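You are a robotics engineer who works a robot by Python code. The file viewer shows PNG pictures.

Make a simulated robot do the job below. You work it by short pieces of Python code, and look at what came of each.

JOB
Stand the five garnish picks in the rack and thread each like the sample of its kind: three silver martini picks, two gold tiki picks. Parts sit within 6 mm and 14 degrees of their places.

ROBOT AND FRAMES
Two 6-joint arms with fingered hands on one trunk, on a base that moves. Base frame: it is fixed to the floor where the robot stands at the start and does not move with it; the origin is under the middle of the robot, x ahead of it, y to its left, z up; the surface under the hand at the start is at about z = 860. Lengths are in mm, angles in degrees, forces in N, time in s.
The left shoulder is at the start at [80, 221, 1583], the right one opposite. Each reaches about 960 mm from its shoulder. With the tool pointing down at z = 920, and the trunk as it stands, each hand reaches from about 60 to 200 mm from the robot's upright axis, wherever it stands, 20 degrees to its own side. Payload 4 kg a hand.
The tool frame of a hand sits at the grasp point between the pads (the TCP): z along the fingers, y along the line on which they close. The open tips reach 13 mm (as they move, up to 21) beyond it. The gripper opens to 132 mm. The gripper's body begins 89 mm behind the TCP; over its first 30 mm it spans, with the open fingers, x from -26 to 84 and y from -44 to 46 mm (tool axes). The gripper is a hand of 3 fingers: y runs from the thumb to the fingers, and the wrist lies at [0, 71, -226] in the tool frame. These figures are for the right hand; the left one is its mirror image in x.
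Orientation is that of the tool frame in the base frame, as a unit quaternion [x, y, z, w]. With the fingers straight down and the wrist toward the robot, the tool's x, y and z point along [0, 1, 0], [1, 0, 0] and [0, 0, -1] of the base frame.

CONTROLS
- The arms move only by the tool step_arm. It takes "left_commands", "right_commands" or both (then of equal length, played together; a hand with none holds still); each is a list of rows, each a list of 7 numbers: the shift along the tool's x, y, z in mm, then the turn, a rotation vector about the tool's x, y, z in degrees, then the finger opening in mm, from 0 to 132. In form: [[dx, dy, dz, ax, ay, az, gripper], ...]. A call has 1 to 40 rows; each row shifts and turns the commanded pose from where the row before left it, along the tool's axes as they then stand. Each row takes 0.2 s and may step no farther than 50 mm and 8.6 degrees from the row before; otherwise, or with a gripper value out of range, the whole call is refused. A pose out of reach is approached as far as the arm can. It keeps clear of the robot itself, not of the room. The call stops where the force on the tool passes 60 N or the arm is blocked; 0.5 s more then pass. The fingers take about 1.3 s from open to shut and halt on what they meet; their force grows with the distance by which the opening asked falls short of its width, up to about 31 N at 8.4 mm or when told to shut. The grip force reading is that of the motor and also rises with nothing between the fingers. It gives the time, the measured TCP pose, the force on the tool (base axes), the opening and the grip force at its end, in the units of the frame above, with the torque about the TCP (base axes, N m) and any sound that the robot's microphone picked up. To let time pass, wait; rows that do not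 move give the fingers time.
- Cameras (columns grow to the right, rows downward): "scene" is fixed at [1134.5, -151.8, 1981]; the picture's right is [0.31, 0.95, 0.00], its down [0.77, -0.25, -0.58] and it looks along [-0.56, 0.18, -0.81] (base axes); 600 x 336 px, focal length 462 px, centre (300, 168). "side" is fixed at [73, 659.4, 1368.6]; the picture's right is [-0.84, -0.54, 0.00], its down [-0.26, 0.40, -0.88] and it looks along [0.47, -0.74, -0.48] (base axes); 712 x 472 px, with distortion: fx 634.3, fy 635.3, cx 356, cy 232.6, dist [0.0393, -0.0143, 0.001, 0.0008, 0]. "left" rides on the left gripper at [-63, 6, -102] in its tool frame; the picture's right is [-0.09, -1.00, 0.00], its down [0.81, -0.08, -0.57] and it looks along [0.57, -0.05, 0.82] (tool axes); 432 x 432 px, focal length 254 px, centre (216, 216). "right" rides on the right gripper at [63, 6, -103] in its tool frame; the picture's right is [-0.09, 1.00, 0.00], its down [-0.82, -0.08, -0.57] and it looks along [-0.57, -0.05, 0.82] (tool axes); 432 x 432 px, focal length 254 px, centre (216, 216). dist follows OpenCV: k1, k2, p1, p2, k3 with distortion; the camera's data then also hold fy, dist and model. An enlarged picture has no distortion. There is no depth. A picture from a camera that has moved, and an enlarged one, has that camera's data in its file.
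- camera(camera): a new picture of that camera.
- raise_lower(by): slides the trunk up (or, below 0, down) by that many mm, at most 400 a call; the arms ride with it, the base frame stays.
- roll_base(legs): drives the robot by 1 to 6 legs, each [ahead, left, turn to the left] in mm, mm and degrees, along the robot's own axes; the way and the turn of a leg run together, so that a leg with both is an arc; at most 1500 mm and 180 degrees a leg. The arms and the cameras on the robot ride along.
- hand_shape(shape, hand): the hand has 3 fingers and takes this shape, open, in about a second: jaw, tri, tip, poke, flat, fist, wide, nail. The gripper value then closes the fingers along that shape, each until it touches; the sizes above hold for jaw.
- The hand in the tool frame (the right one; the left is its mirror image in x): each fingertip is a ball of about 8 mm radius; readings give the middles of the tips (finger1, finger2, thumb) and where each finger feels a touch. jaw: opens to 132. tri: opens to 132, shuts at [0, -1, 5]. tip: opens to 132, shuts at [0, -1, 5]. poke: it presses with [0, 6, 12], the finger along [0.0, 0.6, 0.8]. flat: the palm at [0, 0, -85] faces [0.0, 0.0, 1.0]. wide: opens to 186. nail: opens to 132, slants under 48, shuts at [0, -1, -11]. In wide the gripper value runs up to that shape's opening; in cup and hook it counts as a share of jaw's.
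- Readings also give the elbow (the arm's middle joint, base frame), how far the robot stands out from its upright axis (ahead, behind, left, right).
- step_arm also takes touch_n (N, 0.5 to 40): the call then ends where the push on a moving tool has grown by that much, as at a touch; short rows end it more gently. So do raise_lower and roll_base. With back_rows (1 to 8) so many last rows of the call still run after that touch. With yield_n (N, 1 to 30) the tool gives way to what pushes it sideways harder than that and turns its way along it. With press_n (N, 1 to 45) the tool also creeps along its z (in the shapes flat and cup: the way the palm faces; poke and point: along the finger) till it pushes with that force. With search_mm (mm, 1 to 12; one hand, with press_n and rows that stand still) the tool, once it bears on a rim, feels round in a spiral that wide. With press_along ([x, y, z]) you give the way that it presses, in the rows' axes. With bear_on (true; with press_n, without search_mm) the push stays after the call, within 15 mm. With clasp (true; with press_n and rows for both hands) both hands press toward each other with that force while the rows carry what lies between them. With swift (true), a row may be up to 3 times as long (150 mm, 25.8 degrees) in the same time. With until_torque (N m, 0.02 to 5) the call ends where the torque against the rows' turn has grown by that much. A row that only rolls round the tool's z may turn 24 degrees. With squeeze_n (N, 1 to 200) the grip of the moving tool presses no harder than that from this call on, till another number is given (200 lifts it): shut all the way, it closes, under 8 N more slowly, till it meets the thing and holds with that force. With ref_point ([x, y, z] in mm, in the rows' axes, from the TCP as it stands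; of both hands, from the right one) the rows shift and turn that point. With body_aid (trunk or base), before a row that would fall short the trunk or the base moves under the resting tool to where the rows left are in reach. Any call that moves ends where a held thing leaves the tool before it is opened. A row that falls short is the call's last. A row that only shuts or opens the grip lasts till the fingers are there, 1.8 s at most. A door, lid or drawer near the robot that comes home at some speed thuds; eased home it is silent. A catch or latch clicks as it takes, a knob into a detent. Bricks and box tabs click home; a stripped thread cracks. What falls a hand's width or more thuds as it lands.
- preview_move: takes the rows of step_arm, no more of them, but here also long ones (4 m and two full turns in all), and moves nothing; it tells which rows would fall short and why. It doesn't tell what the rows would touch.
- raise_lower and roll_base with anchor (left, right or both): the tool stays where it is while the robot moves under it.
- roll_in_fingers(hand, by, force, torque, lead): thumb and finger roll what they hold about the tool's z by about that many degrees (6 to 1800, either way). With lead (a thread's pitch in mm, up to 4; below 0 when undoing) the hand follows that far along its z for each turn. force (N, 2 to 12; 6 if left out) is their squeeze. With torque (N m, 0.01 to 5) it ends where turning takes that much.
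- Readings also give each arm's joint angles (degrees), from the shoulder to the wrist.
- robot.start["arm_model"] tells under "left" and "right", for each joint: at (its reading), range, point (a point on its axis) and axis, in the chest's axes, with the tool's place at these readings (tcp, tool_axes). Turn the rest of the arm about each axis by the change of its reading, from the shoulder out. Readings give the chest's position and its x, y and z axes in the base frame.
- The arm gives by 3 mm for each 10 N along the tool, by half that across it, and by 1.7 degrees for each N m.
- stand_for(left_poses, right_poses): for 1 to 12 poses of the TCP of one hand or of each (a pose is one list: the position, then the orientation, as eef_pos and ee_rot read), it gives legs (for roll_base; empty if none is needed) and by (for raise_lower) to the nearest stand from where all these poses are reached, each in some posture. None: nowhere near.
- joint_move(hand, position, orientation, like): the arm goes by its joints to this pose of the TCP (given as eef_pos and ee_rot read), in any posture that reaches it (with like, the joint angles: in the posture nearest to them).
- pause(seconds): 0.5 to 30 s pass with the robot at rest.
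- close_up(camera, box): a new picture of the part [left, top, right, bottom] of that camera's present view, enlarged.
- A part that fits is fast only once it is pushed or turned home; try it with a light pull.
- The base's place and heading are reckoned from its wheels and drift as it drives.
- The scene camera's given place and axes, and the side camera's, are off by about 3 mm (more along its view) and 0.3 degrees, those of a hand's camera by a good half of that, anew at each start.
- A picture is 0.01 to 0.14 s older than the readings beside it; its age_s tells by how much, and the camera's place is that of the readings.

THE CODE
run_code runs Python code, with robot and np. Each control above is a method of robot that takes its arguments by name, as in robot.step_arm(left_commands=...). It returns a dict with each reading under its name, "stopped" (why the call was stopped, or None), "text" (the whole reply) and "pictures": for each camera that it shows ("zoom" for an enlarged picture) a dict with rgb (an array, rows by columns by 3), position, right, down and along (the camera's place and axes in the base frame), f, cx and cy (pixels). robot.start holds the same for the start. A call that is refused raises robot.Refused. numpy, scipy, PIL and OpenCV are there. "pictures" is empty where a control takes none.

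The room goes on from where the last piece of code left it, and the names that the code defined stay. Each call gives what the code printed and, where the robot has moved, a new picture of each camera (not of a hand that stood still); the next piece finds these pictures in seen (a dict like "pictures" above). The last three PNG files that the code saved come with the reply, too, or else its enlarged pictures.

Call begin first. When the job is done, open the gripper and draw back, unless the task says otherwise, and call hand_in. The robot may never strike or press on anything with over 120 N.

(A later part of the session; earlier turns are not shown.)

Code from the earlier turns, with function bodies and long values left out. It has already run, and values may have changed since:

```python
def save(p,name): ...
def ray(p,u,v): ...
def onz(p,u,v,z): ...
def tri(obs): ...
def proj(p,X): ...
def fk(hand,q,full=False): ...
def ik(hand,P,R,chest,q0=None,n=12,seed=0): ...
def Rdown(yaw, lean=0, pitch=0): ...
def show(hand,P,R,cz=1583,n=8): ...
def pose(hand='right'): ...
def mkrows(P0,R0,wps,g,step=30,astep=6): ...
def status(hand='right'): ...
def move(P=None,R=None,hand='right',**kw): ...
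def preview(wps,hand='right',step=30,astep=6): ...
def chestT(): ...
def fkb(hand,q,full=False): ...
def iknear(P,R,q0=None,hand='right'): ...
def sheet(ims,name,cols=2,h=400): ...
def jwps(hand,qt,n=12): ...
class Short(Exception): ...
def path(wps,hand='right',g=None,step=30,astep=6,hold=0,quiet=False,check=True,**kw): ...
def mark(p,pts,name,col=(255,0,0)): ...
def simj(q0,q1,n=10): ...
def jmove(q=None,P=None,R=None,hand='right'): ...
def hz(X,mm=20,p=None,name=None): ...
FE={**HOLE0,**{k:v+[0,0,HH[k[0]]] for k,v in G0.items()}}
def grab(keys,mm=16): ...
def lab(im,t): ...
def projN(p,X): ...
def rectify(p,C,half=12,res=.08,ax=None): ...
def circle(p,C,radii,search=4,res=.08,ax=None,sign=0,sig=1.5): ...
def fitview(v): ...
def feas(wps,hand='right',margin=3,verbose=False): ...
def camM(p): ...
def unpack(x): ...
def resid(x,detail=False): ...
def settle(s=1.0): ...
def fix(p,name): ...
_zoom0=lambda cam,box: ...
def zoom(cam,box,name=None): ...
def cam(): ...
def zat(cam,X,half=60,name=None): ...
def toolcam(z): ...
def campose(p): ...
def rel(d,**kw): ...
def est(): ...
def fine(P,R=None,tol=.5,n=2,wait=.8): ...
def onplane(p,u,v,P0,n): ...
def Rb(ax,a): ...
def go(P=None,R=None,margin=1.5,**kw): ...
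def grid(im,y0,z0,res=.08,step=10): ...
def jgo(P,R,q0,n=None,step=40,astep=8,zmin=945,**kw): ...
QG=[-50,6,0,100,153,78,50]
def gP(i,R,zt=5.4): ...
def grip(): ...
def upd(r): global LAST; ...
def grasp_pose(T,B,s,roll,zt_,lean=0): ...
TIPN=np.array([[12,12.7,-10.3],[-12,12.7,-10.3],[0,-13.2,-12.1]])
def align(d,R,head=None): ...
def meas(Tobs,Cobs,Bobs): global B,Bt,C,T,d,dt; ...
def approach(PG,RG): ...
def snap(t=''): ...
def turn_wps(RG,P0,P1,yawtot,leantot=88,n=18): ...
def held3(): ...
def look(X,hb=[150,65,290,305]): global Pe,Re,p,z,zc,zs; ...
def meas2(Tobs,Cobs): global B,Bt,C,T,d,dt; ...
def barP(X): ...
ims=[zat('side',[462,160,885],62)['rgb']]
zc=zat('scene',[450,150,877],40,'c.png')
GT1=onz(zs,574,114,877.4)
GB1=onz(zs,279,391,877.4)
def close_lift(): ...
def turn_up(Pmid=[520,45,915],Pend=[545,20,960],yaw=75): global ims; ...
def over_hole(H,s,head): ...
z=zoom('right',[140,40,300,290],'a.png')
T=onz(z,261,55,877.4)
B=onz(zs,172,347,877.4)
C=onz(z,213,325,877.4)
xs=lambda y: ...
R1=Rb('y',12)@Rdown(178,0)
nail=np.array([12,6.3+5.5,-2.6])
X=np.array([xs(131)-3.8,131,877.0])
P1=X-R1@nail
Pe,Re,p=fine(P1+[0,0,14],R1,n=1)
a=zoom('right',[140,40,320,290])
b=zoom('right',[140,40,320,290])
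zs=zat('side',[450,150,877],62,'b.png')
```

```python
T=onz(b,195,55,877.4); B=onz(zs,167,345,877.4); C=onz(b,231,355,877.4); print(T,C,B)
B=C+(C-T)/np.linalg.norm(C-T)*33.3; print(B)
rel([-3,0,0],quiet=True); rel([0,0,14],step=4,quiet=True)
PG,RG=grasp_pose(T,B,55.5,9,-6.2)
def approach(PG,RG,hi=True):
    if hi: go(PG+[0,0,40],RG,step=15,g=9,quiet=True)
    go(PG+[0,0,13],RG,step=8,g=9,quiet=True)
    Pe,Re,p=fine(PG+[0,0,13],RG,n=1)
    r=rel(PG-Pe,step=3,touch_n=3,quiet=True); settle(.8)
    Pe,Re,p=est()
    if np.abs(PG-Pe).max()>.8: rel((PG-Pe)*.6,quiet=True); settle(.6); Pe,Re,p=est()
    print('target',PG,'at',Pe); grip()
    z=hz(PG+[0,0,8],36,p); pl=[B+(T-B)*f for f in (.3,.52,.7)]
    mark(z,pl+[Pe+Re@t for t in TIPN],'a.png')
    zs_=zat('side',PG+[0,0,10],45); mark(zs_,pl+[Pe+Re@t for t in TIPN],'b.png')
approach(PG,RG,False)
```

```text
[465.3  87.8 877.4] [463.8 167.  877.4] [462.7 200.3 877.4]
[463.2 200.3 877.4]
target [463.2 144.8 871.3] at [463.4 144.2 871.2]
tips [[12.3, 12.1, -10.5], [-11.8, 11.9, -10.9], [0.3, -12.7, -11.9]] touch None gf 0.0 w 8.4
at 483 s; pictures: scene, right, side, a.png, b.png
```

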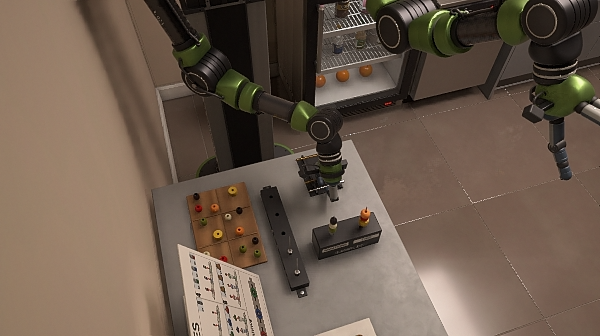

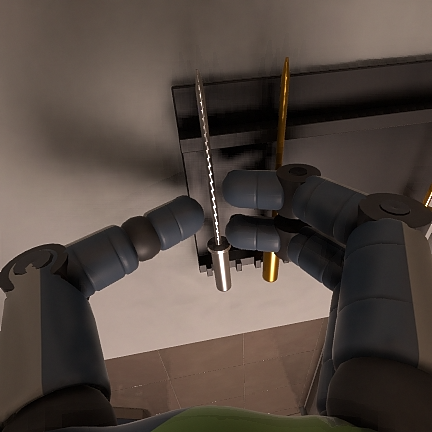

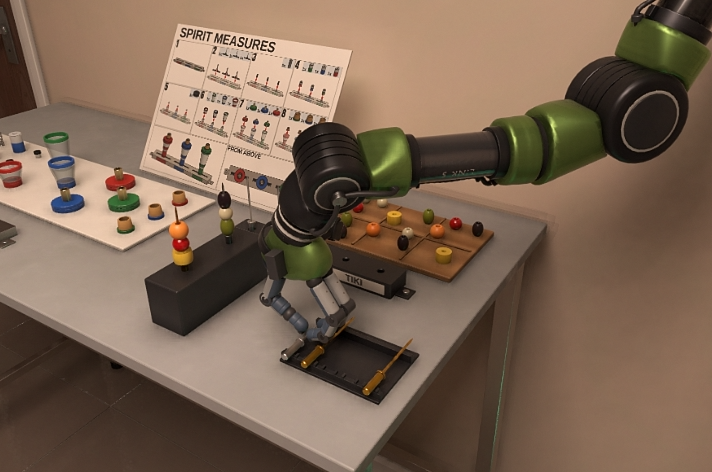

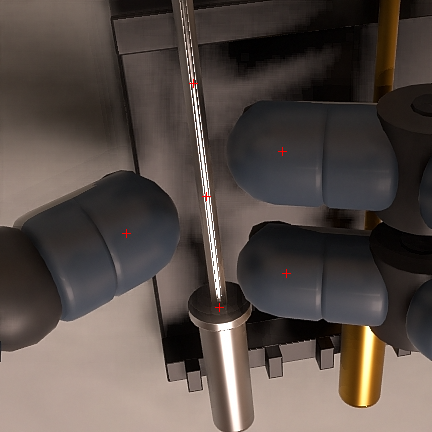

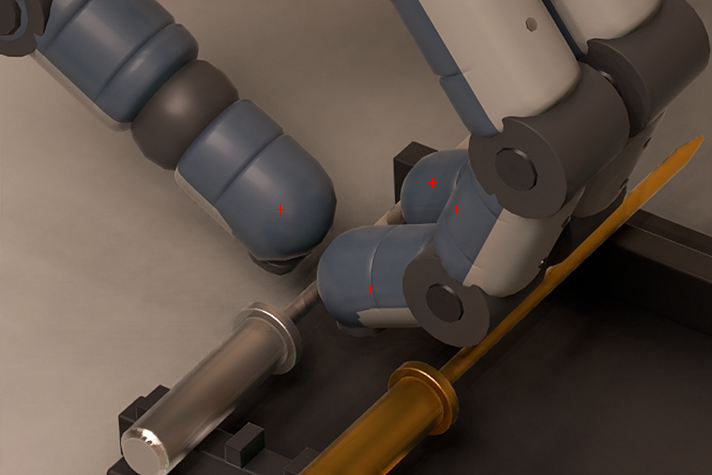

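```python
r=move(g=0,squeeze_n=5,quiet=True); settle(.8); grip()
rel([0,0,7],step=1.5,quiet=True)
for i in range(3): settle(2); grip()
z=zoom('right',[150,65,290,305],'a.png')
```

```text
tips [[10.9, 5.7, -10.9], [-12.1, 5.8, -11.3], [0.5, -5.2, -12.3]] touch [[8.7, 1.3, -6.1], [-12.2, -0.1, -6.3], [-0.2, -1.1, -6.9]] gf 4.8 w 0.0
tips [[10.9, 5.7, -10.9], [-11.7, 6.2, -10.2], [0.5, -5.2, -12.3]] touch [[10.3, -0.6, -5.7], [-10.5, -0.4, -4.9], [0.2, -1.3, -6.3]] gf 4.7 w 0.0
tips [[10.9, 5.7, -10.9], [-11.7, 6.2, -10.2], [0.5, -5.2, -12.3]] touch [[10.3, 0.9, -6.1], [-10.6, 0.6, -5.5], [-0.5, -1.3, -5.8]] gf 4.9 w 0.0
tips [[10.9, 5.7, -10.9], [-11.7, 6.2, -10.2], [0.5, -5.2, -12.3]] touch [[11.2, -0.3, -6.5], [-11.0, 0.2, -4.9], [0.3, -1.0, -6.3]] gf 4.8 w 0.0
at 492 s; pictures: scene, right, side, a.png
```

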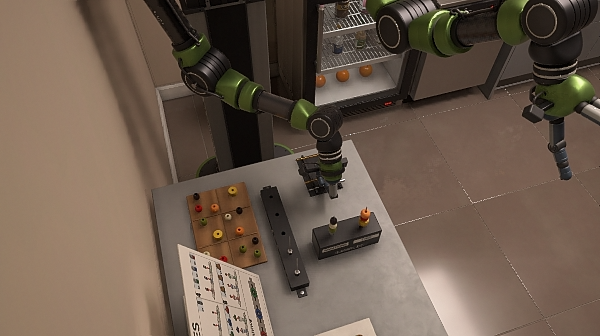

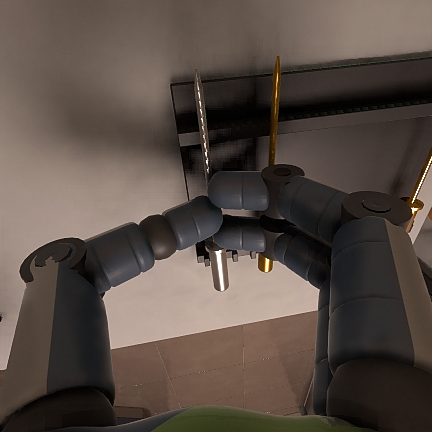

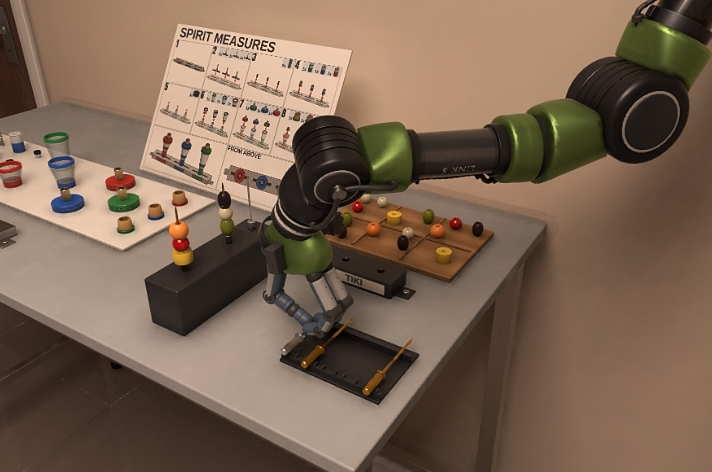

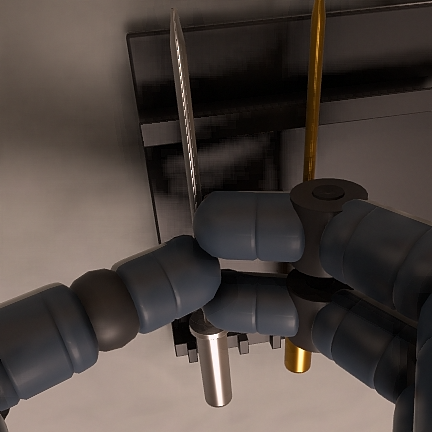

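```python
def turn_up(Pmid=[520,50,905],Pend=[545,20,958],yaw=75):
    global ims
    R0=pose()[1]; hd=np.degrees(np.arctan2(R0[1,0],R0[0,0]))+90; R0=Rb('z',-hd)@R0
    ims=[]; P=pose()[0]
    wp0=[(P+[0,0,18],None),(Pmid,Rb('z',10)@R0)]
    W=turn_wps(Rb('z',10)@R0,Pmid,Pend,yaw-10)
    assert feas(wp0+W,margin=1)
    path(wp0[:1],step=2.5,quiet=True); assert held3()
    path(wp0[1:],step=4.5,astep=1.5,quiet=True); snap('0')
    for i in range(0,18,3):
        assert held3()
        path(W[i:i+3],step=6,astep=1.5,quiet=True); snap(str(5*i+15))
    assert held3()
turn_up(); H=FE['h2']; over_hole(H,56,-30)
```

```text
infeasible [520.  50. 905.] None
Traceback (most recent call last):
  File "code92", line 15, in <module>
    turn_up(); H=FE['h2']; over_hole(H,56,-30)
    ~~~~~~~^^
  File "code92", line 8, in turn_up
    assert feas(wp0+W,margin=1)
           ~~~~^^^^^^^^^^^^^^^^
AssertionError
at 492 s; pictures: none, as the robot has not moved
```

```python
def turn_up(Pmid=[510,55,908],Pend=[545,20,958],yaw=75,y0=8,l0=13):
    global ims
    R0=pose()[1]; hd=np.degrees(np.arctan2(R0[1,0],R0[0,0]))+90; R0=Rb('z',-hd)@R0
    ims=[]; P=pose()[0]
    Rf=lambda y,l: Rb('z',y)@Rb('x',-l)@R0
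    wp0=[(P+[0,0,20],None),(Pmid,Rf(y0,l0))]
    W=[(np.array(Pmid)+(np.array(Pend)-Pmid)*s,Rf(y0+(yaw-y0)*s,l0+(88-l0)*s)) for s in np.linspace(0,1,16)[1:]]
    assert feas(wp0+W,margin=1)
    path(wp0[:1],step=2.5,quiet=True); assert held3()
    path(wp0[1:],step=4.5,astep=1.5,quiet=True); snap('0')
    for i in range(0,15,3):
        assert held3()
        path(W[i:i+3],step=6,astep=1.5,quiet=True); snap(str(5*i+28))
    assert held3()
turn_up(); H=FE['h2']; over_hole(H,56,-30)
```

```text
tips [[10.9, 5.7, -10.9], [-11.7, 6.2, -10.2], [0.5, -5.2, -12.3]] touch [[10.8, 0.9, -6.2], [-10.7, -0.1, -4.9], [0.2, -1.8, -6.2]] gf 5.3 w 0.0
tips [[10.9, 5.7, -10.9], [-11.7, 6.2, -10.2], [0.5, -5.2, -12.3]] touch [[11.3, 1.1, -5.5], [-10.7, -0.3, -5.4], [0.0, -1.0, -6.1]] gf 5.1 w 0.0
tips [[10.9, 5.7, -10.9], [-11.7, 5.9, -10.6], [0.5, -5.2, -12.3]] touch [[11.0, 1.1, -5.9], [-10.5, 0.4, -5.0], [0.0, -1.2, -6.2]] gf 5.4 w 0.0
tips [[10.9, 5.7, -10.9], [-11.7, 5.9, -10.6], [0.5, -5.2, -12.3]] touch [[11.6, 0.8, -6.1], [-10.0, 0.4, -5.1], [0.1, -0.1, -6.6]] gf 5.3 w 0.0
tips [[10.9, 5.7, -10.9], [-11.7, 5.9, -10.6], [0.5, -5.2, -12.3]] touch [[12.1, 1.3, -6.3], [-10.6, -0.1, -6.3], [0.1, -1.0, -6.2]] gf 5.1 w 0.0
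tips [[10.9, 5.7, -10.9], [-11.7, 5.9, -10.6], [0.5, -5.2, -12.3]] touch [[12.7, 1.2, -6.3], [-8.5, -0.1, -6.4], [1.1, -0.3, -5.6]] gf 5.1 w 0.0
right P [579.8 -17.6 948.9] z [0.87, -0.5, -0.03] q [-44, 4, 0, 66, 63, 38, 35] F [0.1, 0.1, -0.4] w 0.0 gf 5.5 chest [4.8, 1.5, 1485.1] t 520.0
tips [[10.9, 5.7, -10.9], [-11.7, 5.9, -10.6], [0.5, -5.2, -12.3]] touch [[13.0, 1.3, -6.5], [-8.7, 0.7, -6.2], [1.5, -1.2, -6.6]] gf 5.2 w 0.0
at 521 s; pictures: scene, right, side, a.png, b.png, c.png
```

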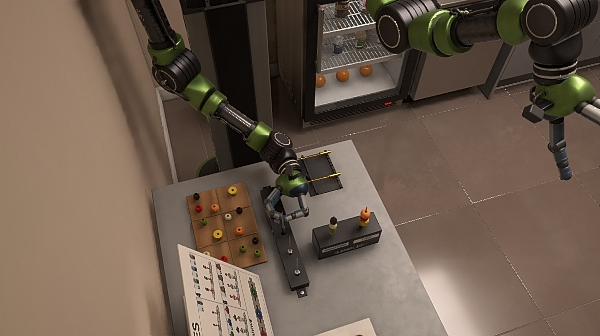

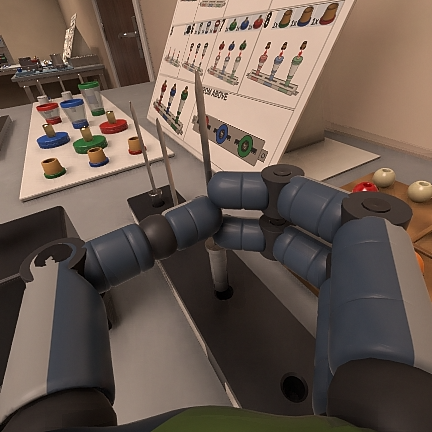

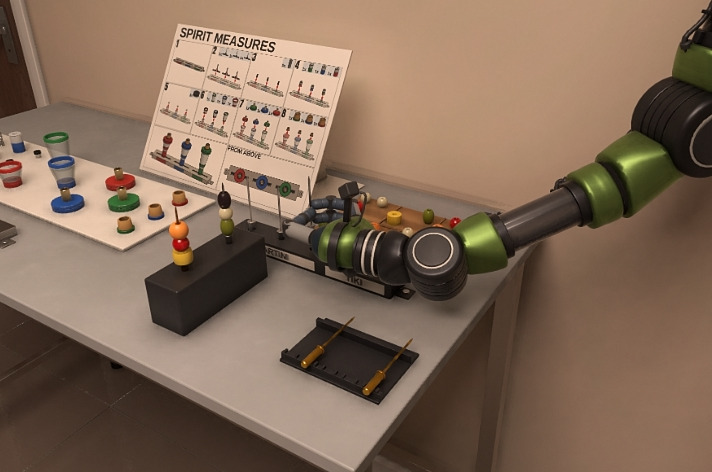

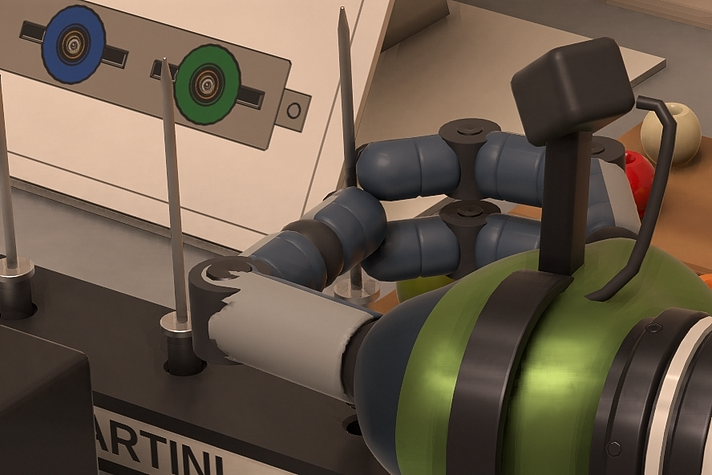

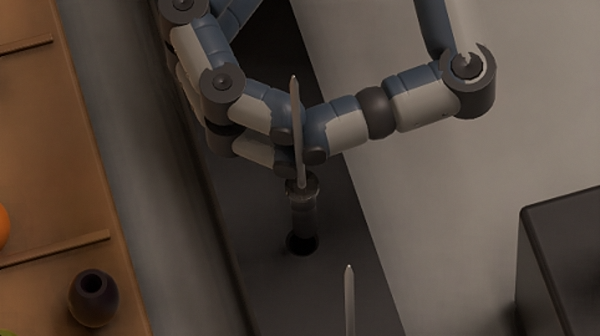

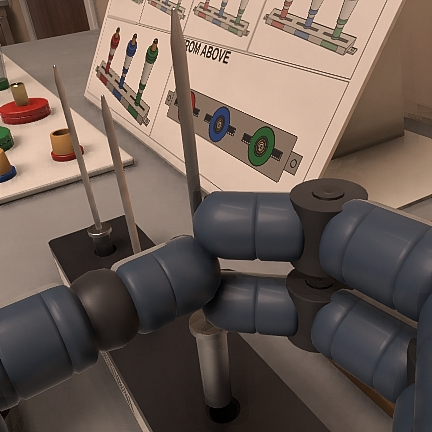

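```python
meas2([(z,174,8),(zc,293,75),(zs,343,6)],[(z,207,319),(zc,302,186),(zs,357,288)])
def insert(H,depth=12):
    rel(H+[0,0,1.5]-B,step=2,quiet=True); settle(.7)
    a=hz(H+[0,0,4],14)
    r=rel([0,0,-1.5-depth],step=1.5,touch_n=2.5); settle(.5); grip()
    b=zoom('right',[150,65,290,305]); sheet([a['rgb'],b['rgb']],'a.png',h=432)
    assert not r.get('stopped')
    r=move(g=10,quiet=True); settle(.6)
    rel([0,0,100],step=10); settle(.5)
    zs=zat('side',H+[0,0,55],90,'b.png')
insert(H)
```

```text
T [ 577.3  -16.6 1005.4] C [575.9 -15.  927.1] B [575.4 -14.4 893.8] err [0.9, 0.5, 0.5, 0.5, 0.3, 0.4] len 78.3 d [0.017, -0.02, 1.0] tilt 1.5 Bt [-55.2  -1.1  -4.3] [1.0, 0.004, -0.006]
right P [579.8 -17.7 929.1] z [0.87, -0.5, -0.03] q [-44, 5, 0, 60, 59, 40, 40] F [-0.8, -0.7, 0.1] w 0.0 gf 4.7 chest [4.8, 1.5, 1485.1] t 525.2
tips [[10.9, 5.7, -10.9], [-11.7, 5.7, -9.4], [0.5, -5.2, -12.3]] touch [[11.2, -0.1, -6.7], [-12.4, 0.0, -5.4], [-1.5, -0.6, -5.8]] gf 5.3 w 0.0
right P [ 578.8  -18.2 1029.8] z [0.87, -0.5, -0.03] q [-44, -1, 0, 86, 83, 34, 10] F [-0.6, 0.2, 0.9] w 10.0 gf 0.1 chest [4.6, 1.4, 1485.1] t 529.8
at 530 s; pictures: scene, right, side, a.png, b.png
```

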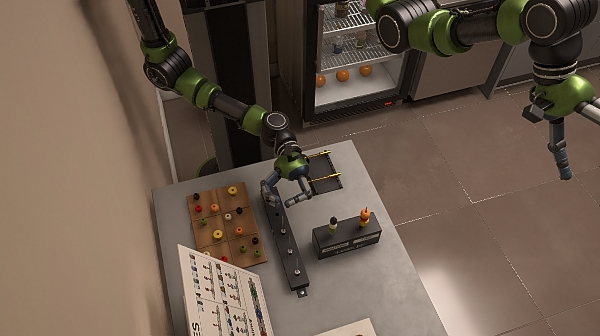

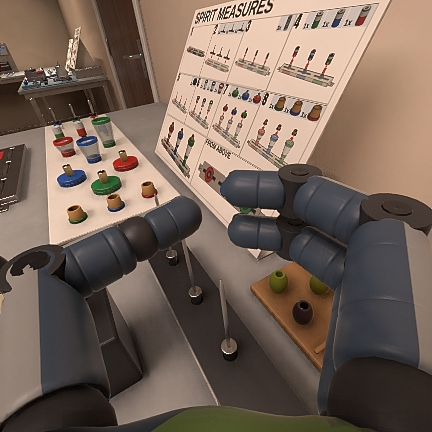

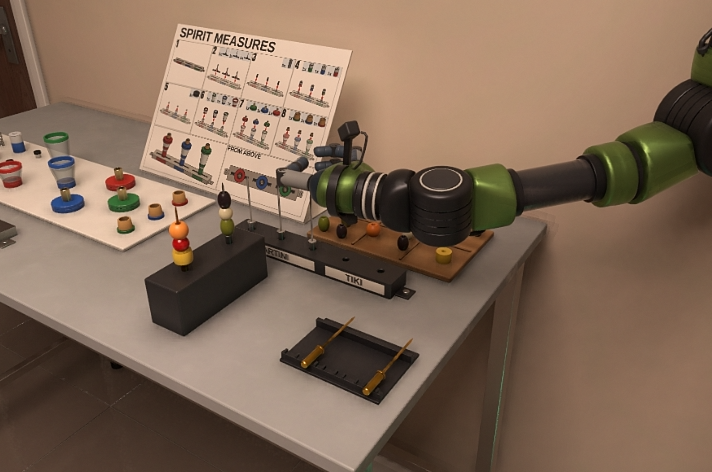

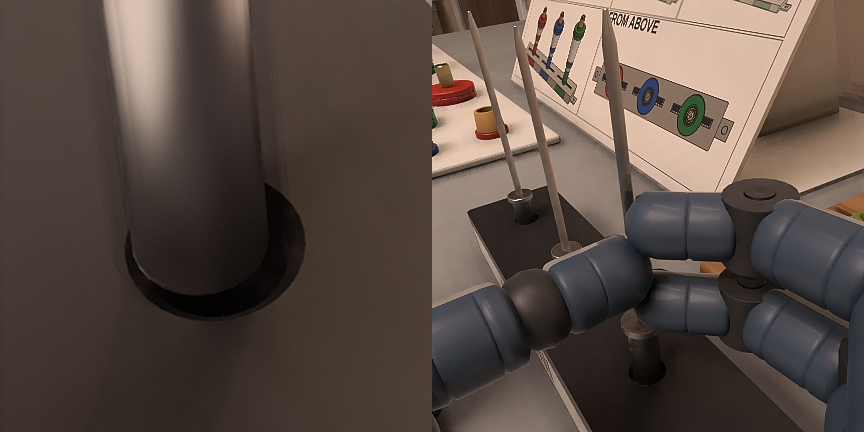

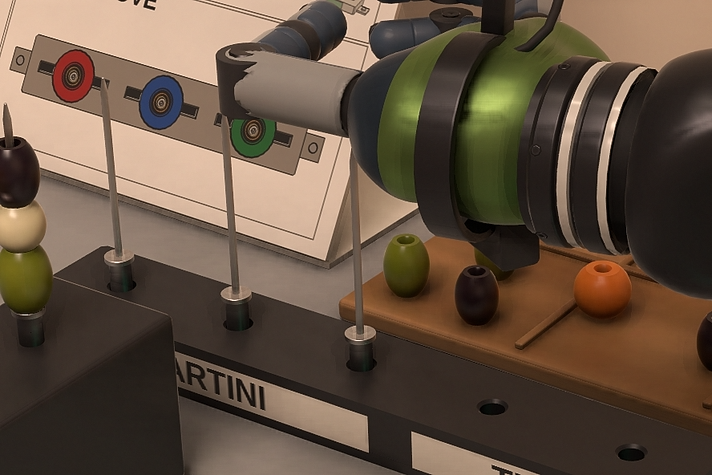

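```python
go([510,25,1045],None,quiet=True)
jgo([420,110,970],Rb('y',7)@Rdown(180,0),QG,g=30); settle()
Pe,Re,p=est(); z=hz([395,143,877],68,p); zs=zat('side',[407,145,876],80,'c.png')
print(onz(zs,389,99,877.4),onz(zs,163,313,877.4))
T=GT1.copy();B=GB1.copy()
mark(zs,[T,B,[349.3,87.8,877.4],[349.2,199.2,877.4]],'c.png')
PG,RG=grasp_pose(T,B,55.5,9,-6.2); approach(PG,RG)
```

```text
right P [421.3 109.7 968.7] z [-0.11, -0.0, -0.99] q [-48, 11, 0, 99, 155, 86, 45] F [-0.3, -0.1, 0.5] w 29.9 gf 0.0 chest [4.8, 1.9, 1485.1] t 536.1
[433.3  87.4 877.4] [433.2 199.3 877.4]
target [433.3 144.1 871.3] at [432.5 143.9 871.5]
tips [[11.7, 12.5, -10.2], [-12.1, 11.1, -10.8], [-0.1, -14.5, -11.9]] touch None gf 0.1 w 8.3
at 545 s; pictures: scene, right, side, c.png, a.png, b.png
```

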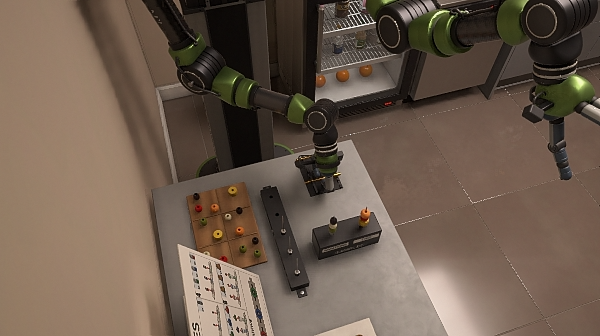

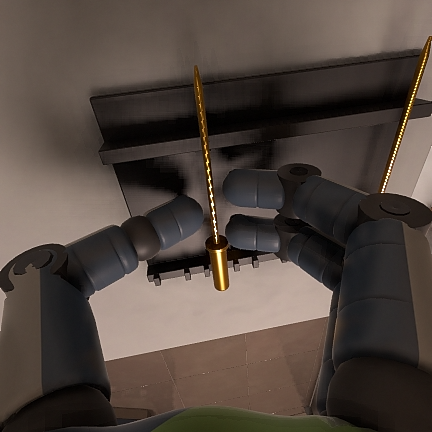

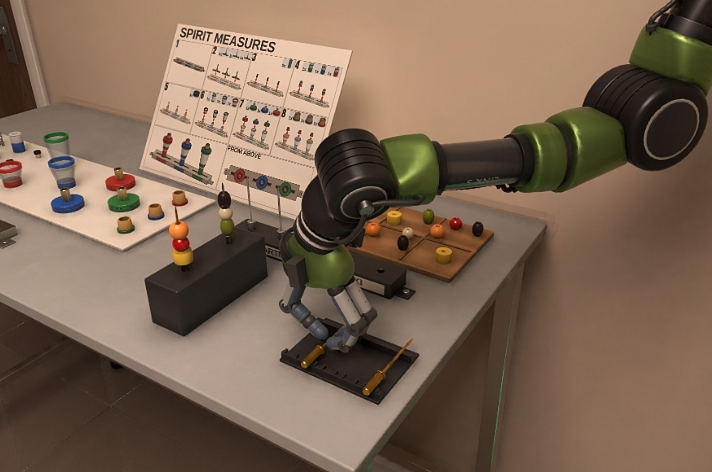

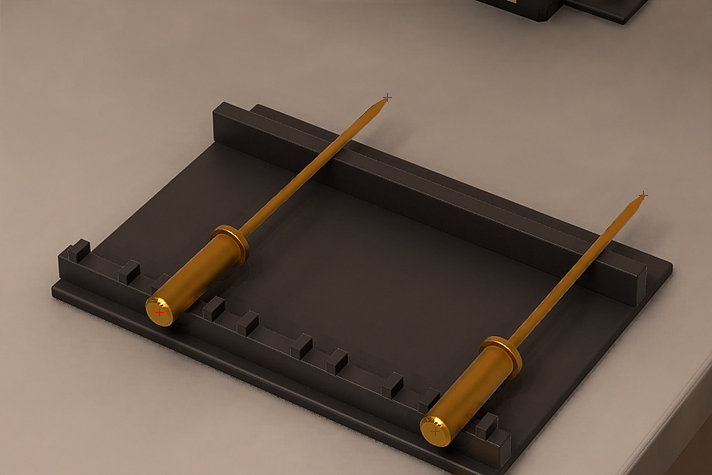

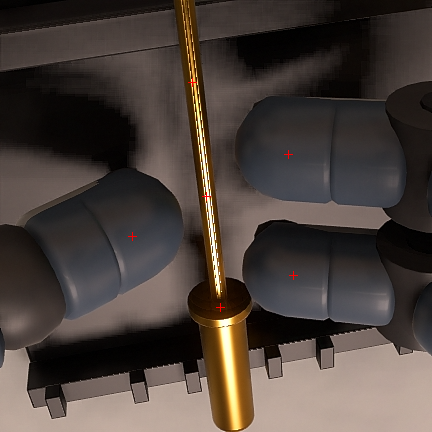

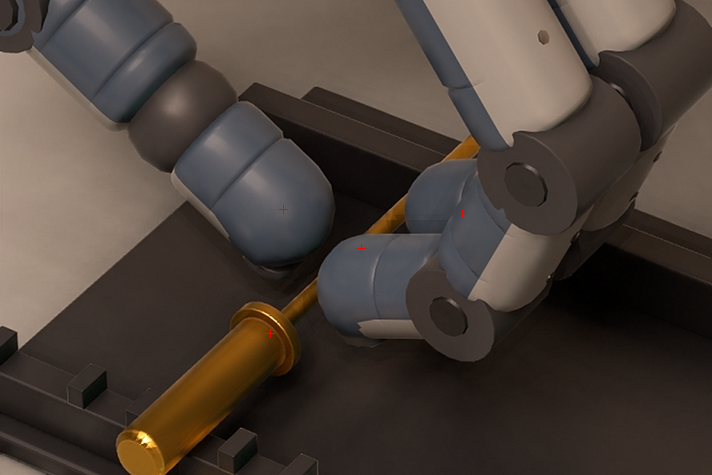

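```python
def close_lift():
    r=move(g=0,squeeze_n=5,quiet=True); settle(.8); grip()
    rel([0,0,7],step=1.5,quiet=True)
    for i in range(2): settle(2); grip()
    assert held3()
rel([.5,0,0],quiet=True)
close_lift(); turn_up([480,55,908],[495,15,958]); H=FE['h1']; over_hole(H,56,-28)
```

```text
tips [[12.3, 5.7, -10.2], [-11.6, 5.6, -10.8], [0.3, -4.9, -13.3]] touch [[8.8, 0.2, -5.0], [-13.2, 1.2, -4.3], [0.6, -1.4, -5.5]] gf 5.4 w 0.0
tips [[12.1, 5.5, -10.5], [-11.6, 5.6, -10.8], [0.3, -4.9, -13.3]] touch [[9.0, 0.1, -5.1], [-12.8, 0.9, -5.0], [0.7, -0.6, -6.6]] gf 5.2 w 0.0
tips [[12.1, 5.5, -10.5], [-11.6, 5.6, -10.8], [0.3, -4.9, -13.3]] touch [[9.5, 1.2, -4.9], [-13.3, 0.7, -4.8], [1.0, -1.3, -6.0]] gf 4.5 w 0.0
tips [[12.1, 5.5, -10.5], [-11.6, 5.6, -10.8], [0.3, -4.9, -13.3]] touch [[8.9, -0.4, -4.3], [-13.4, 1.0, -5.0], [1.2, -0.9, -4.4]] gf 5.1 w 0.0
tips [[11.9, 5.9, -10.9], [-11.6, 5.6, -10.8], [0.3, -4.9, -13.3]] touch [[8.0, 0.3, -5.1], [-15.1, 0.4, -5.7], [1.1, -0.5, -4.6]] gf 5.0 w 0.0
tips [[11.9, 5.9, -10.9], [-11.6, 5.6, -10.8], [0.3, -4.9, -13.3]] touch [[8.1, -0.2, -4.8], [-15.3, 1.0, -5.2], [1.0, -0.8, -5.6]] gf 4.6 w 0.0
tips [[11.9, 5.9, -10.9], [-11.6, 5.6, -10.8], [0.3, -4.9, -13.3]] touch [[7.5, 0.8, -5.2], [-14.5, 0.9, -5.3], [0.6, -0.6, -4.9]] gf 4.6 w 0.0
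tips [[11.9, 5.9, -10.9], [-11.6, 5.6, -10.8], [0.3, -4.9, -13.3]] touch [[8.1, 0.0, -4.7], [-13.4, 0.8, -4.7], [1.1, -1.2, -4.8]] gf 5.3 w 0.0
tips [[11.9, 5.9, -10.9], [-11.6, 5.6, -10.8], [0.3, -4.9, -13.3]] touch [[8.6, -0.1, -5.7], [-13.2, 1.1, -5.4], [1.0, -1.2, -5.0]] gf 4.9 w 0.0
right P [519.6 -19.8 947.2] z [0.89, -0.46, -0.03] q [-50, -4, 0, 74, 68, 41, 31] F [0.1, -0.2, 0.6] w 0.0 gf 4.1 chest [5.3, 0.8, 1485.9] t 579.5
tips [[11.9, 5.9, -10.9], [-12.0, 6.3, -11.4], [0.3, -4.9, -13.3]] touch [[10.9, 0.3, -4.9], [-12.0, -0.2, -4.5], [0.7, -1.5, -4.3]] gf 5.1 w 0.0
at 580 s; pictures: scene, right, side, a.png, b.png, c.png
```

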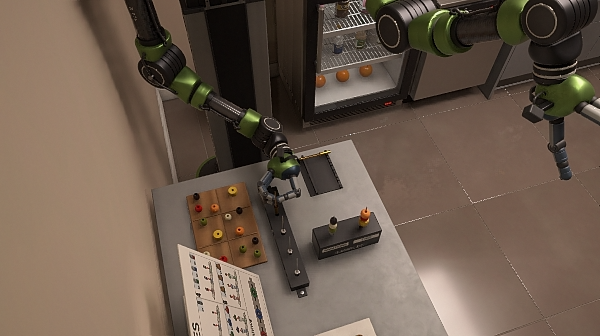

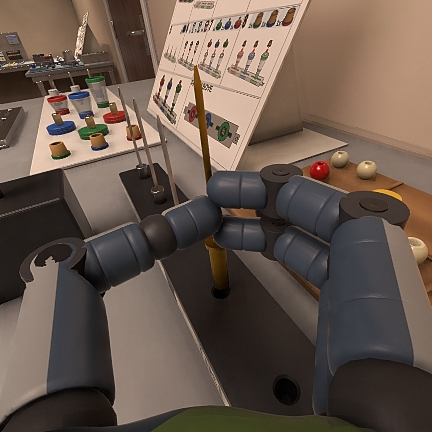

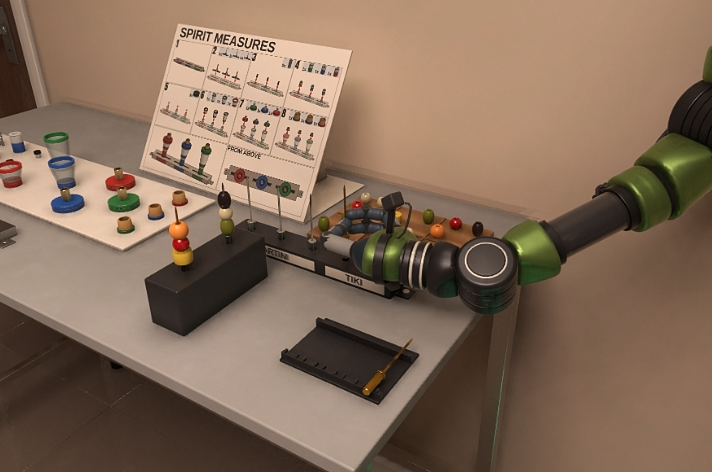

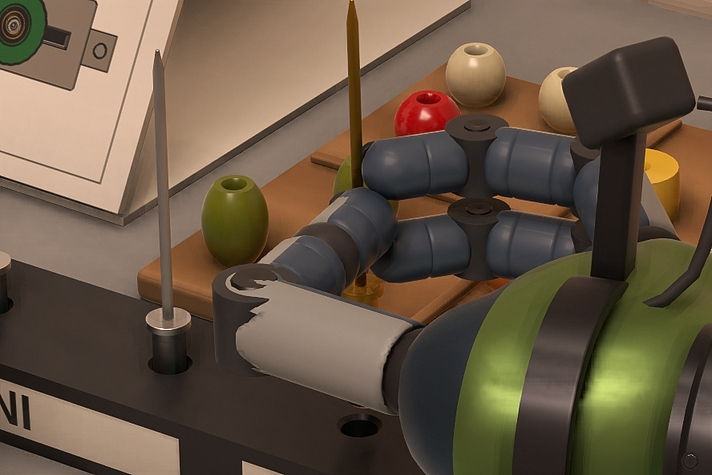

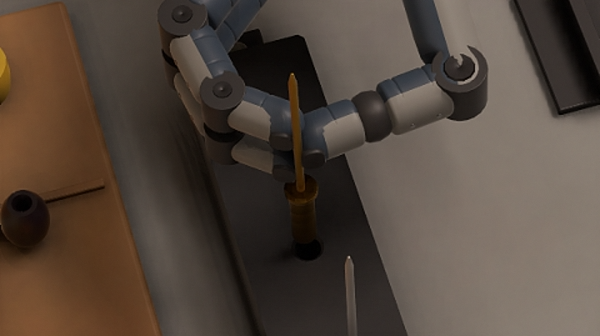

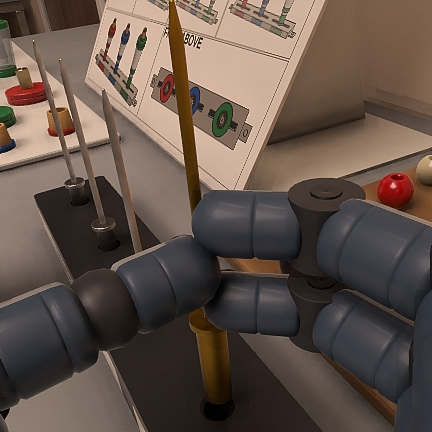

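```python
meas2([(z,171,0),(zc,292,73),(zs,351,-2)],[(z,207,317),(zc,301,189),(zs,361,283)])
insert(H)
```

```text
T [ 517.3  -16.7 1005.7] C [515.6 -16.  927.6] B [514.8 -15.8 894.3] err [0.3, 0.3, 0.0, 0.9, 0.5, 0.7] len 78.1 d [0.022, -0.008, 1.0] tilt 1.4 Bt [-53.5  -0.8  -5. ] [1.0, -0.002, -0.008]
right P [518.8 -17.  928.3] z [0.88, -0.47, -0.03] q [-50, -2, 0, 69, 64, 43, 36] F [-0.1, -0.9, -0.4] w 0.0 gf 5.5 chest [5.3, 0.9, 1485.9] t 584.5
tips [[11.9, 5.9, -10.9], [-12.0, 6.3, -11.4], [0.3, -4.9, -13.3]] touch [[9.8, 0.5, -4.6], [-13.5, 1.0, -4.8], [-0.7, -1.7, -5.1]] gf 5.4 w 0.0
right P [ 518.5  -17.8 1028.5] z [0.89, -0.46, -0.03] q [-50, -9, 0, 93, 84, 38, 9] F [0.4, -0.3, 0.3] w 9.6 gf 0.1 chest [5.1, 0.8, 1485.9] t 589.3
at 590 s; pictures: scene, right, side, a.png, b.png
```

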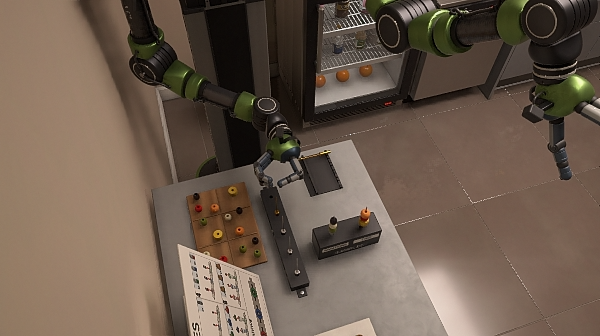

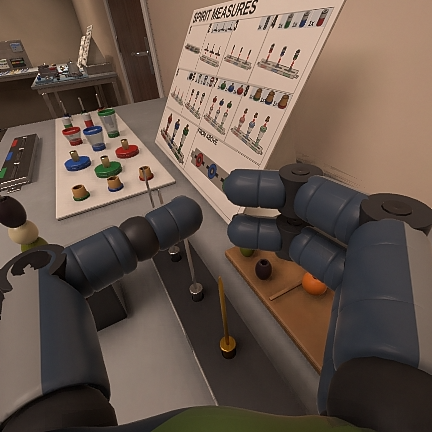

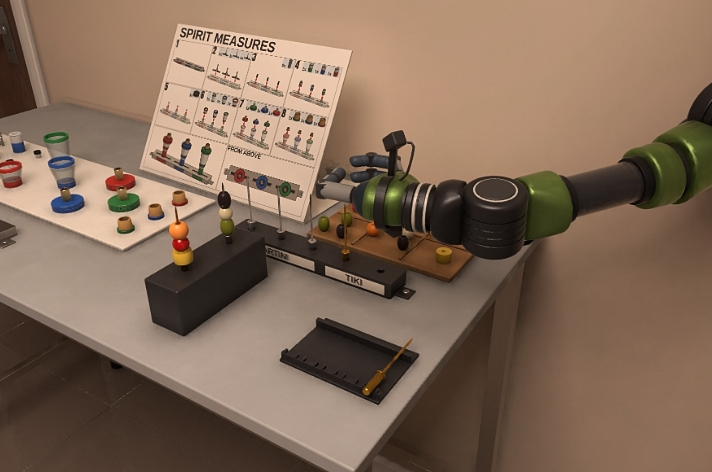

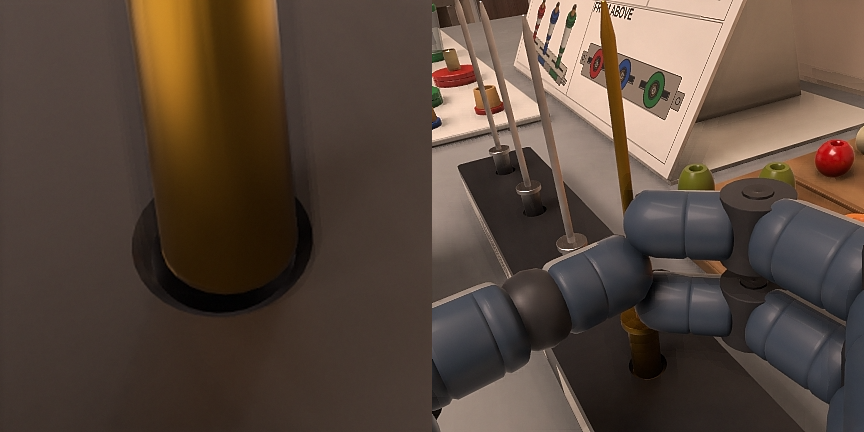

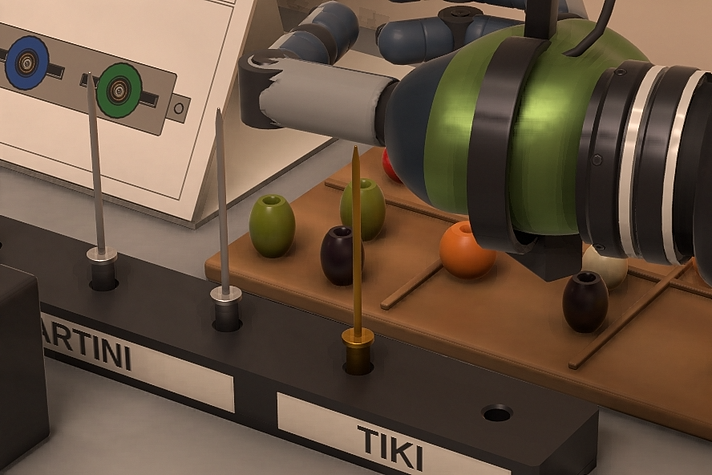

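```python
go([470,35,1045],None,quiet=True)
T=np.array([349.3,87.8,877.4]);B=np.array([349.2,199.2,877.4])
PG,RG=grasp_pose(T,B,55.5,9,-6.2)
jgo(PG+[10,-20,100],RG,QG,g=9); approach(PG,RG)
```

```text
right P [359.1 125.8 971.9] z [-0.16, 0.0, -0.99] q [-55, 8, 0, 104, 155, 92, 50] F [0.4, 0.0, -0.5] w 8.7 gf 0.0 chest [5.5, 1.5, 1485.9] t 595.9
target [348.3 143.7 871.3] at [348.4 144.9 870.3]
tips [[11.5, 11.8, -9.9], [-12.7, 12.1, -11.0], [-0.1, -14.3, -12.1]] touch None gf 0.1 w 8.7
at 604 s; pictures: scene, right, side, a.png, b.png
```

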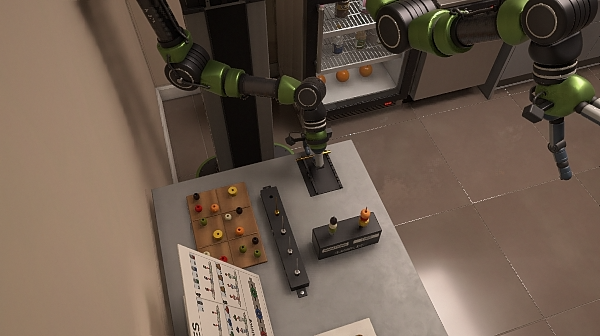

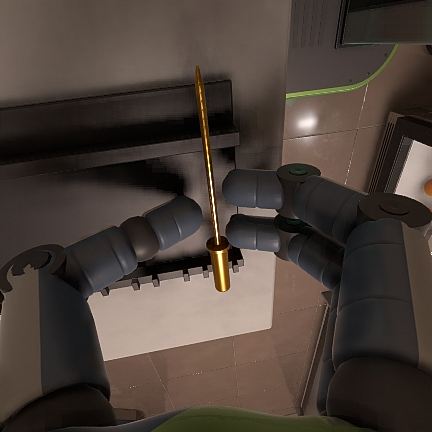

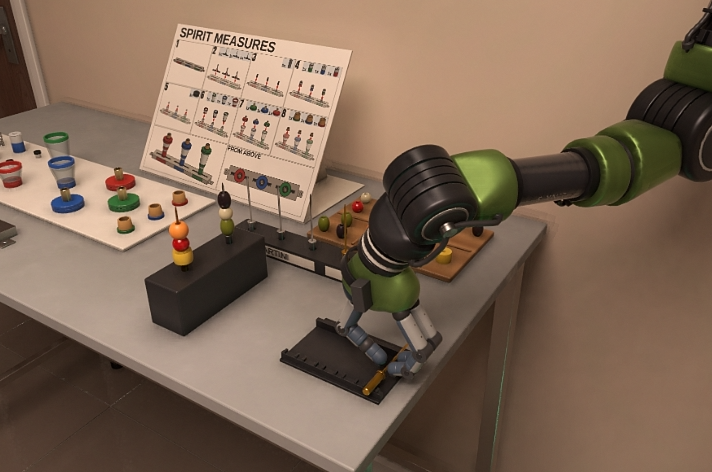

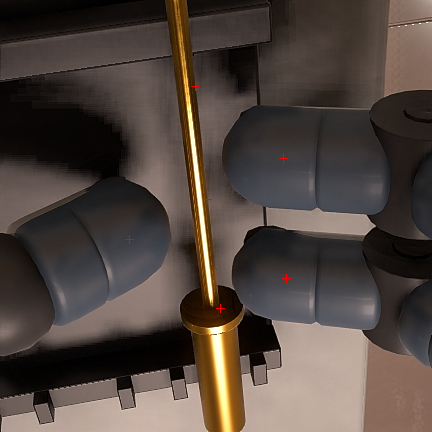

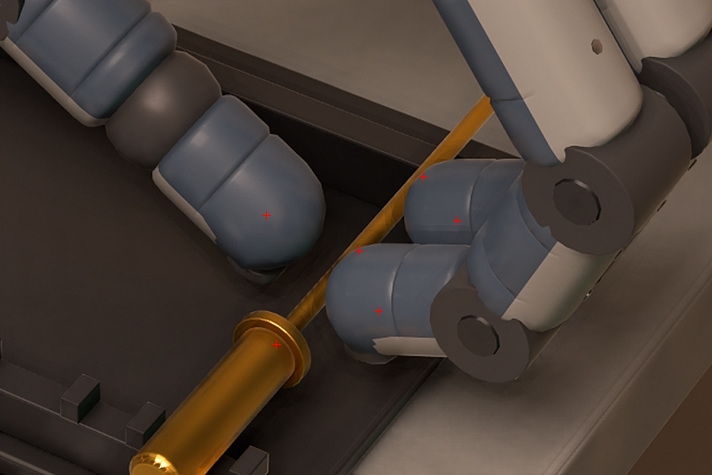

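```python
rel([0,-.5,.8],quiet=True); settle(.5); print(est()[0])
close_lift(); turn_up([425,58,908],[440,10,958],yaw=78); H=FE['h0']; over_hole(H,55,-24)
```

```text
[347.8 143.3 871.6]
tips [[12.3, 6.1, -10.4], [-11.8, 5.9, -10.6], [0.8, -4.6, -13.1]] touch [[11.8, -0.2, -4.6], [-11.8, 0.3, -5.0], [-0.1, -2.4, -6.0]] gf 5.0 w 0.0
tips [[11.7, 5.1, -11.1], [-12.4, 3.5, -12.6], [0.8, -4.6, -13.1]] touch [[6.9, -0.8, -6.3], None, [1.9, -2.7, -6.6]] gf 4.7 w 0.0
tips [[11.7, 5.1, -11.1], [-12.4, 3.5, -12.6], [0.8, -4.6, -13.1]] touch [[7.3, -1.1, -5.8], None, [2.2, -1.7, -6.8]] gf 4.7 w 0.0
Traceback (most recent call last):
  File "code99", line 3, in <module>
    close_lift(); turn_up([425,58,908],[440,10,958],yaw=78); H=FE['h0']; over_hole(H,55,-24)
    ~~~~~~~~~~^^
  File "code96", line 6, in close_lift
    assert held3()
           ~~~~~^^
AssertionError
at 613 s; pictures: scene, right, side
```

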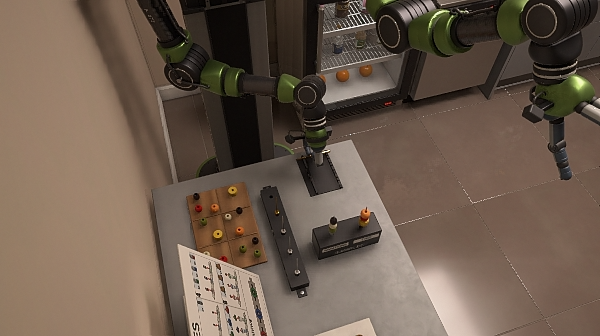

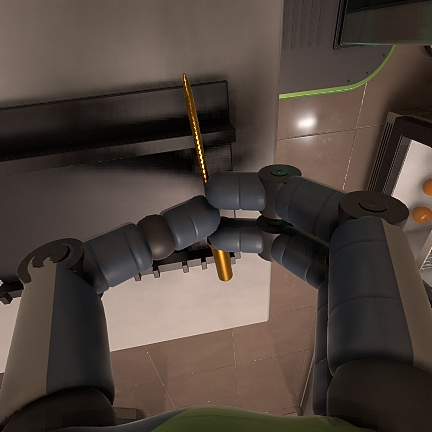

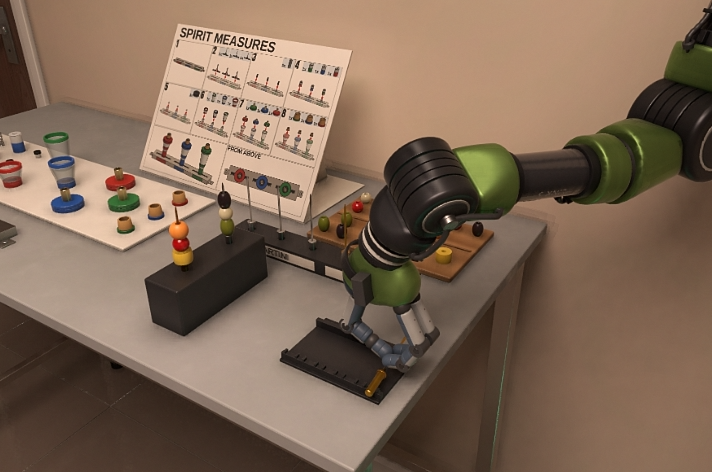

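```python
rel([2,0,-7.5],step=1.5,quiet=True); settle(.5); grip(); move(g=7,quiet=True); settle(.8)
Pe,Re,p=est(); print(Pe); z=zoom('right',[140,40,300,300],'a.png'); zs=zat('side',[355,150,877],62,'b.png')
```

```text
tips [[11.7, 5.1, -11.1], [-12.4, 3.5, -12.6], [0.8, -4.6, -13.1]] touch [[7.5, -0.1, -5.7], [-6.3, 0.0, -7.7], [1.2, -1.2, -8.0]] gf 5.6 w 0.0
[351.  144.5 871.6]
at 617 s; pictures: scene, right, side, a.png, b.png
```

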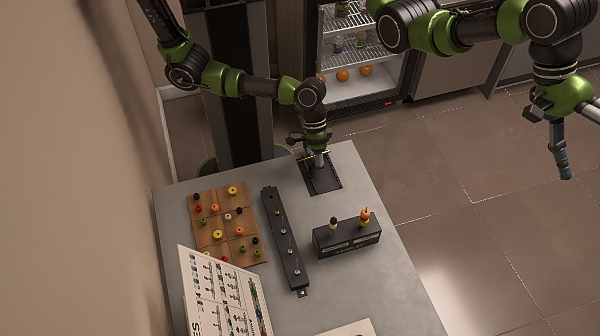

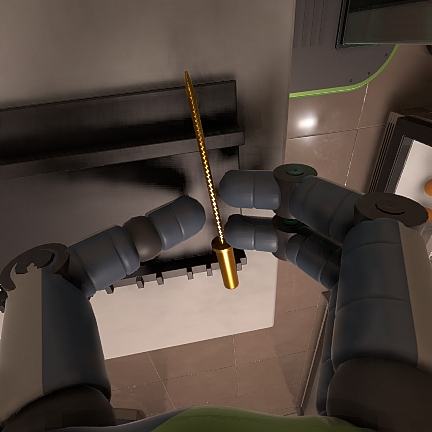

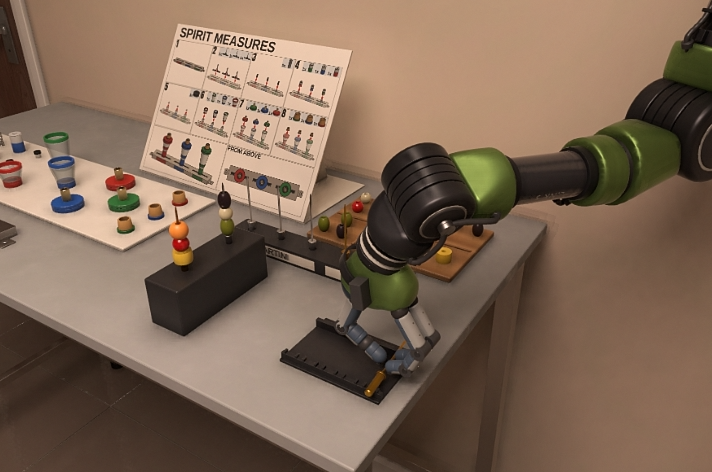

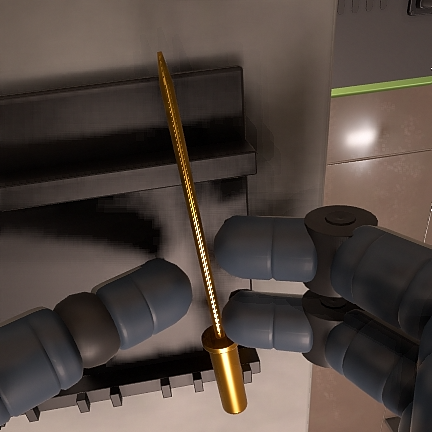

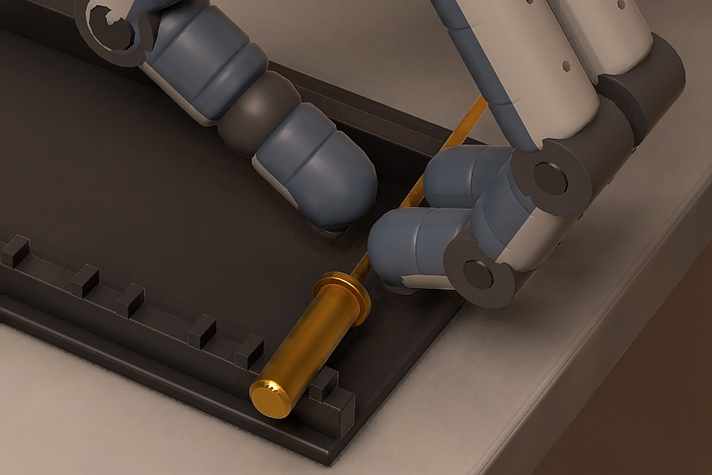

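```python
T=onz(z,160,51,877.4); C=onz(z,217,339,877.4); B=C+(C-T)/np.linalg.norm(C-T)*33.3; print(T,C,B,onz(zs,270,399,877.4))
PG,RG=grasp_pose(T,B,55,9,-6.2); RG=Rb('z',-2)@RG
move(g=10,quiet=True)
go(PG,RG,step=2,astep=1.5,quiet=True); Pe,Re,p=fine(PG,None,tol=.7,n=1); print(PG,Pe)
z=hz(PG+[0,0,8],36,p,'a.png')
close_lift()
```

```text
[355.7  87.6 877.4] [350.7 165.7 877.4] [348.5 198.9 877.4] [345.8 199.9 877.4]
[351.1 144.  871.3] [351.5 145.  871. ]
tips [[11.2, 6.2, -10.3], [-11.4, 6.3, -11.0], [0.2, -6.6, -13.5]] touch [[9.2, -0.7, -6.1], [-13.3, 0.7, -6.1], [0.2, -0.7, -7.6]] gf 4.8 w 0.0
tips [[12.3, 5.1, -12.3], [-11.7, 4.9, -11.7], [0.2, -6.6, -13.5]] touch [[9.0, -0.3, -6.4], [-7.9, -0.3, -5.5], [1.6, -1.7, -4.6]] gf 4.4 w 0.0
tips [[12.7, 5.7, -11.6], [-11.7, 4.9, -11.7], [-0.2, -5.5, -12.5]] touch [[7.6, -0.1, -3.5], None, [2.7, -1.9, -6.0]] gf 4.8 w 0.0
Traceback (most recent call last):
  File "code101", line 7, in <module>
    close_lift()
    ~~~~~~~~~~^^
  File "code96", line 6, in close_lift
    assert held3()
           ~~~~~^^
AssertionError
at 627 s; pictures: scene, right, side, a.png
```

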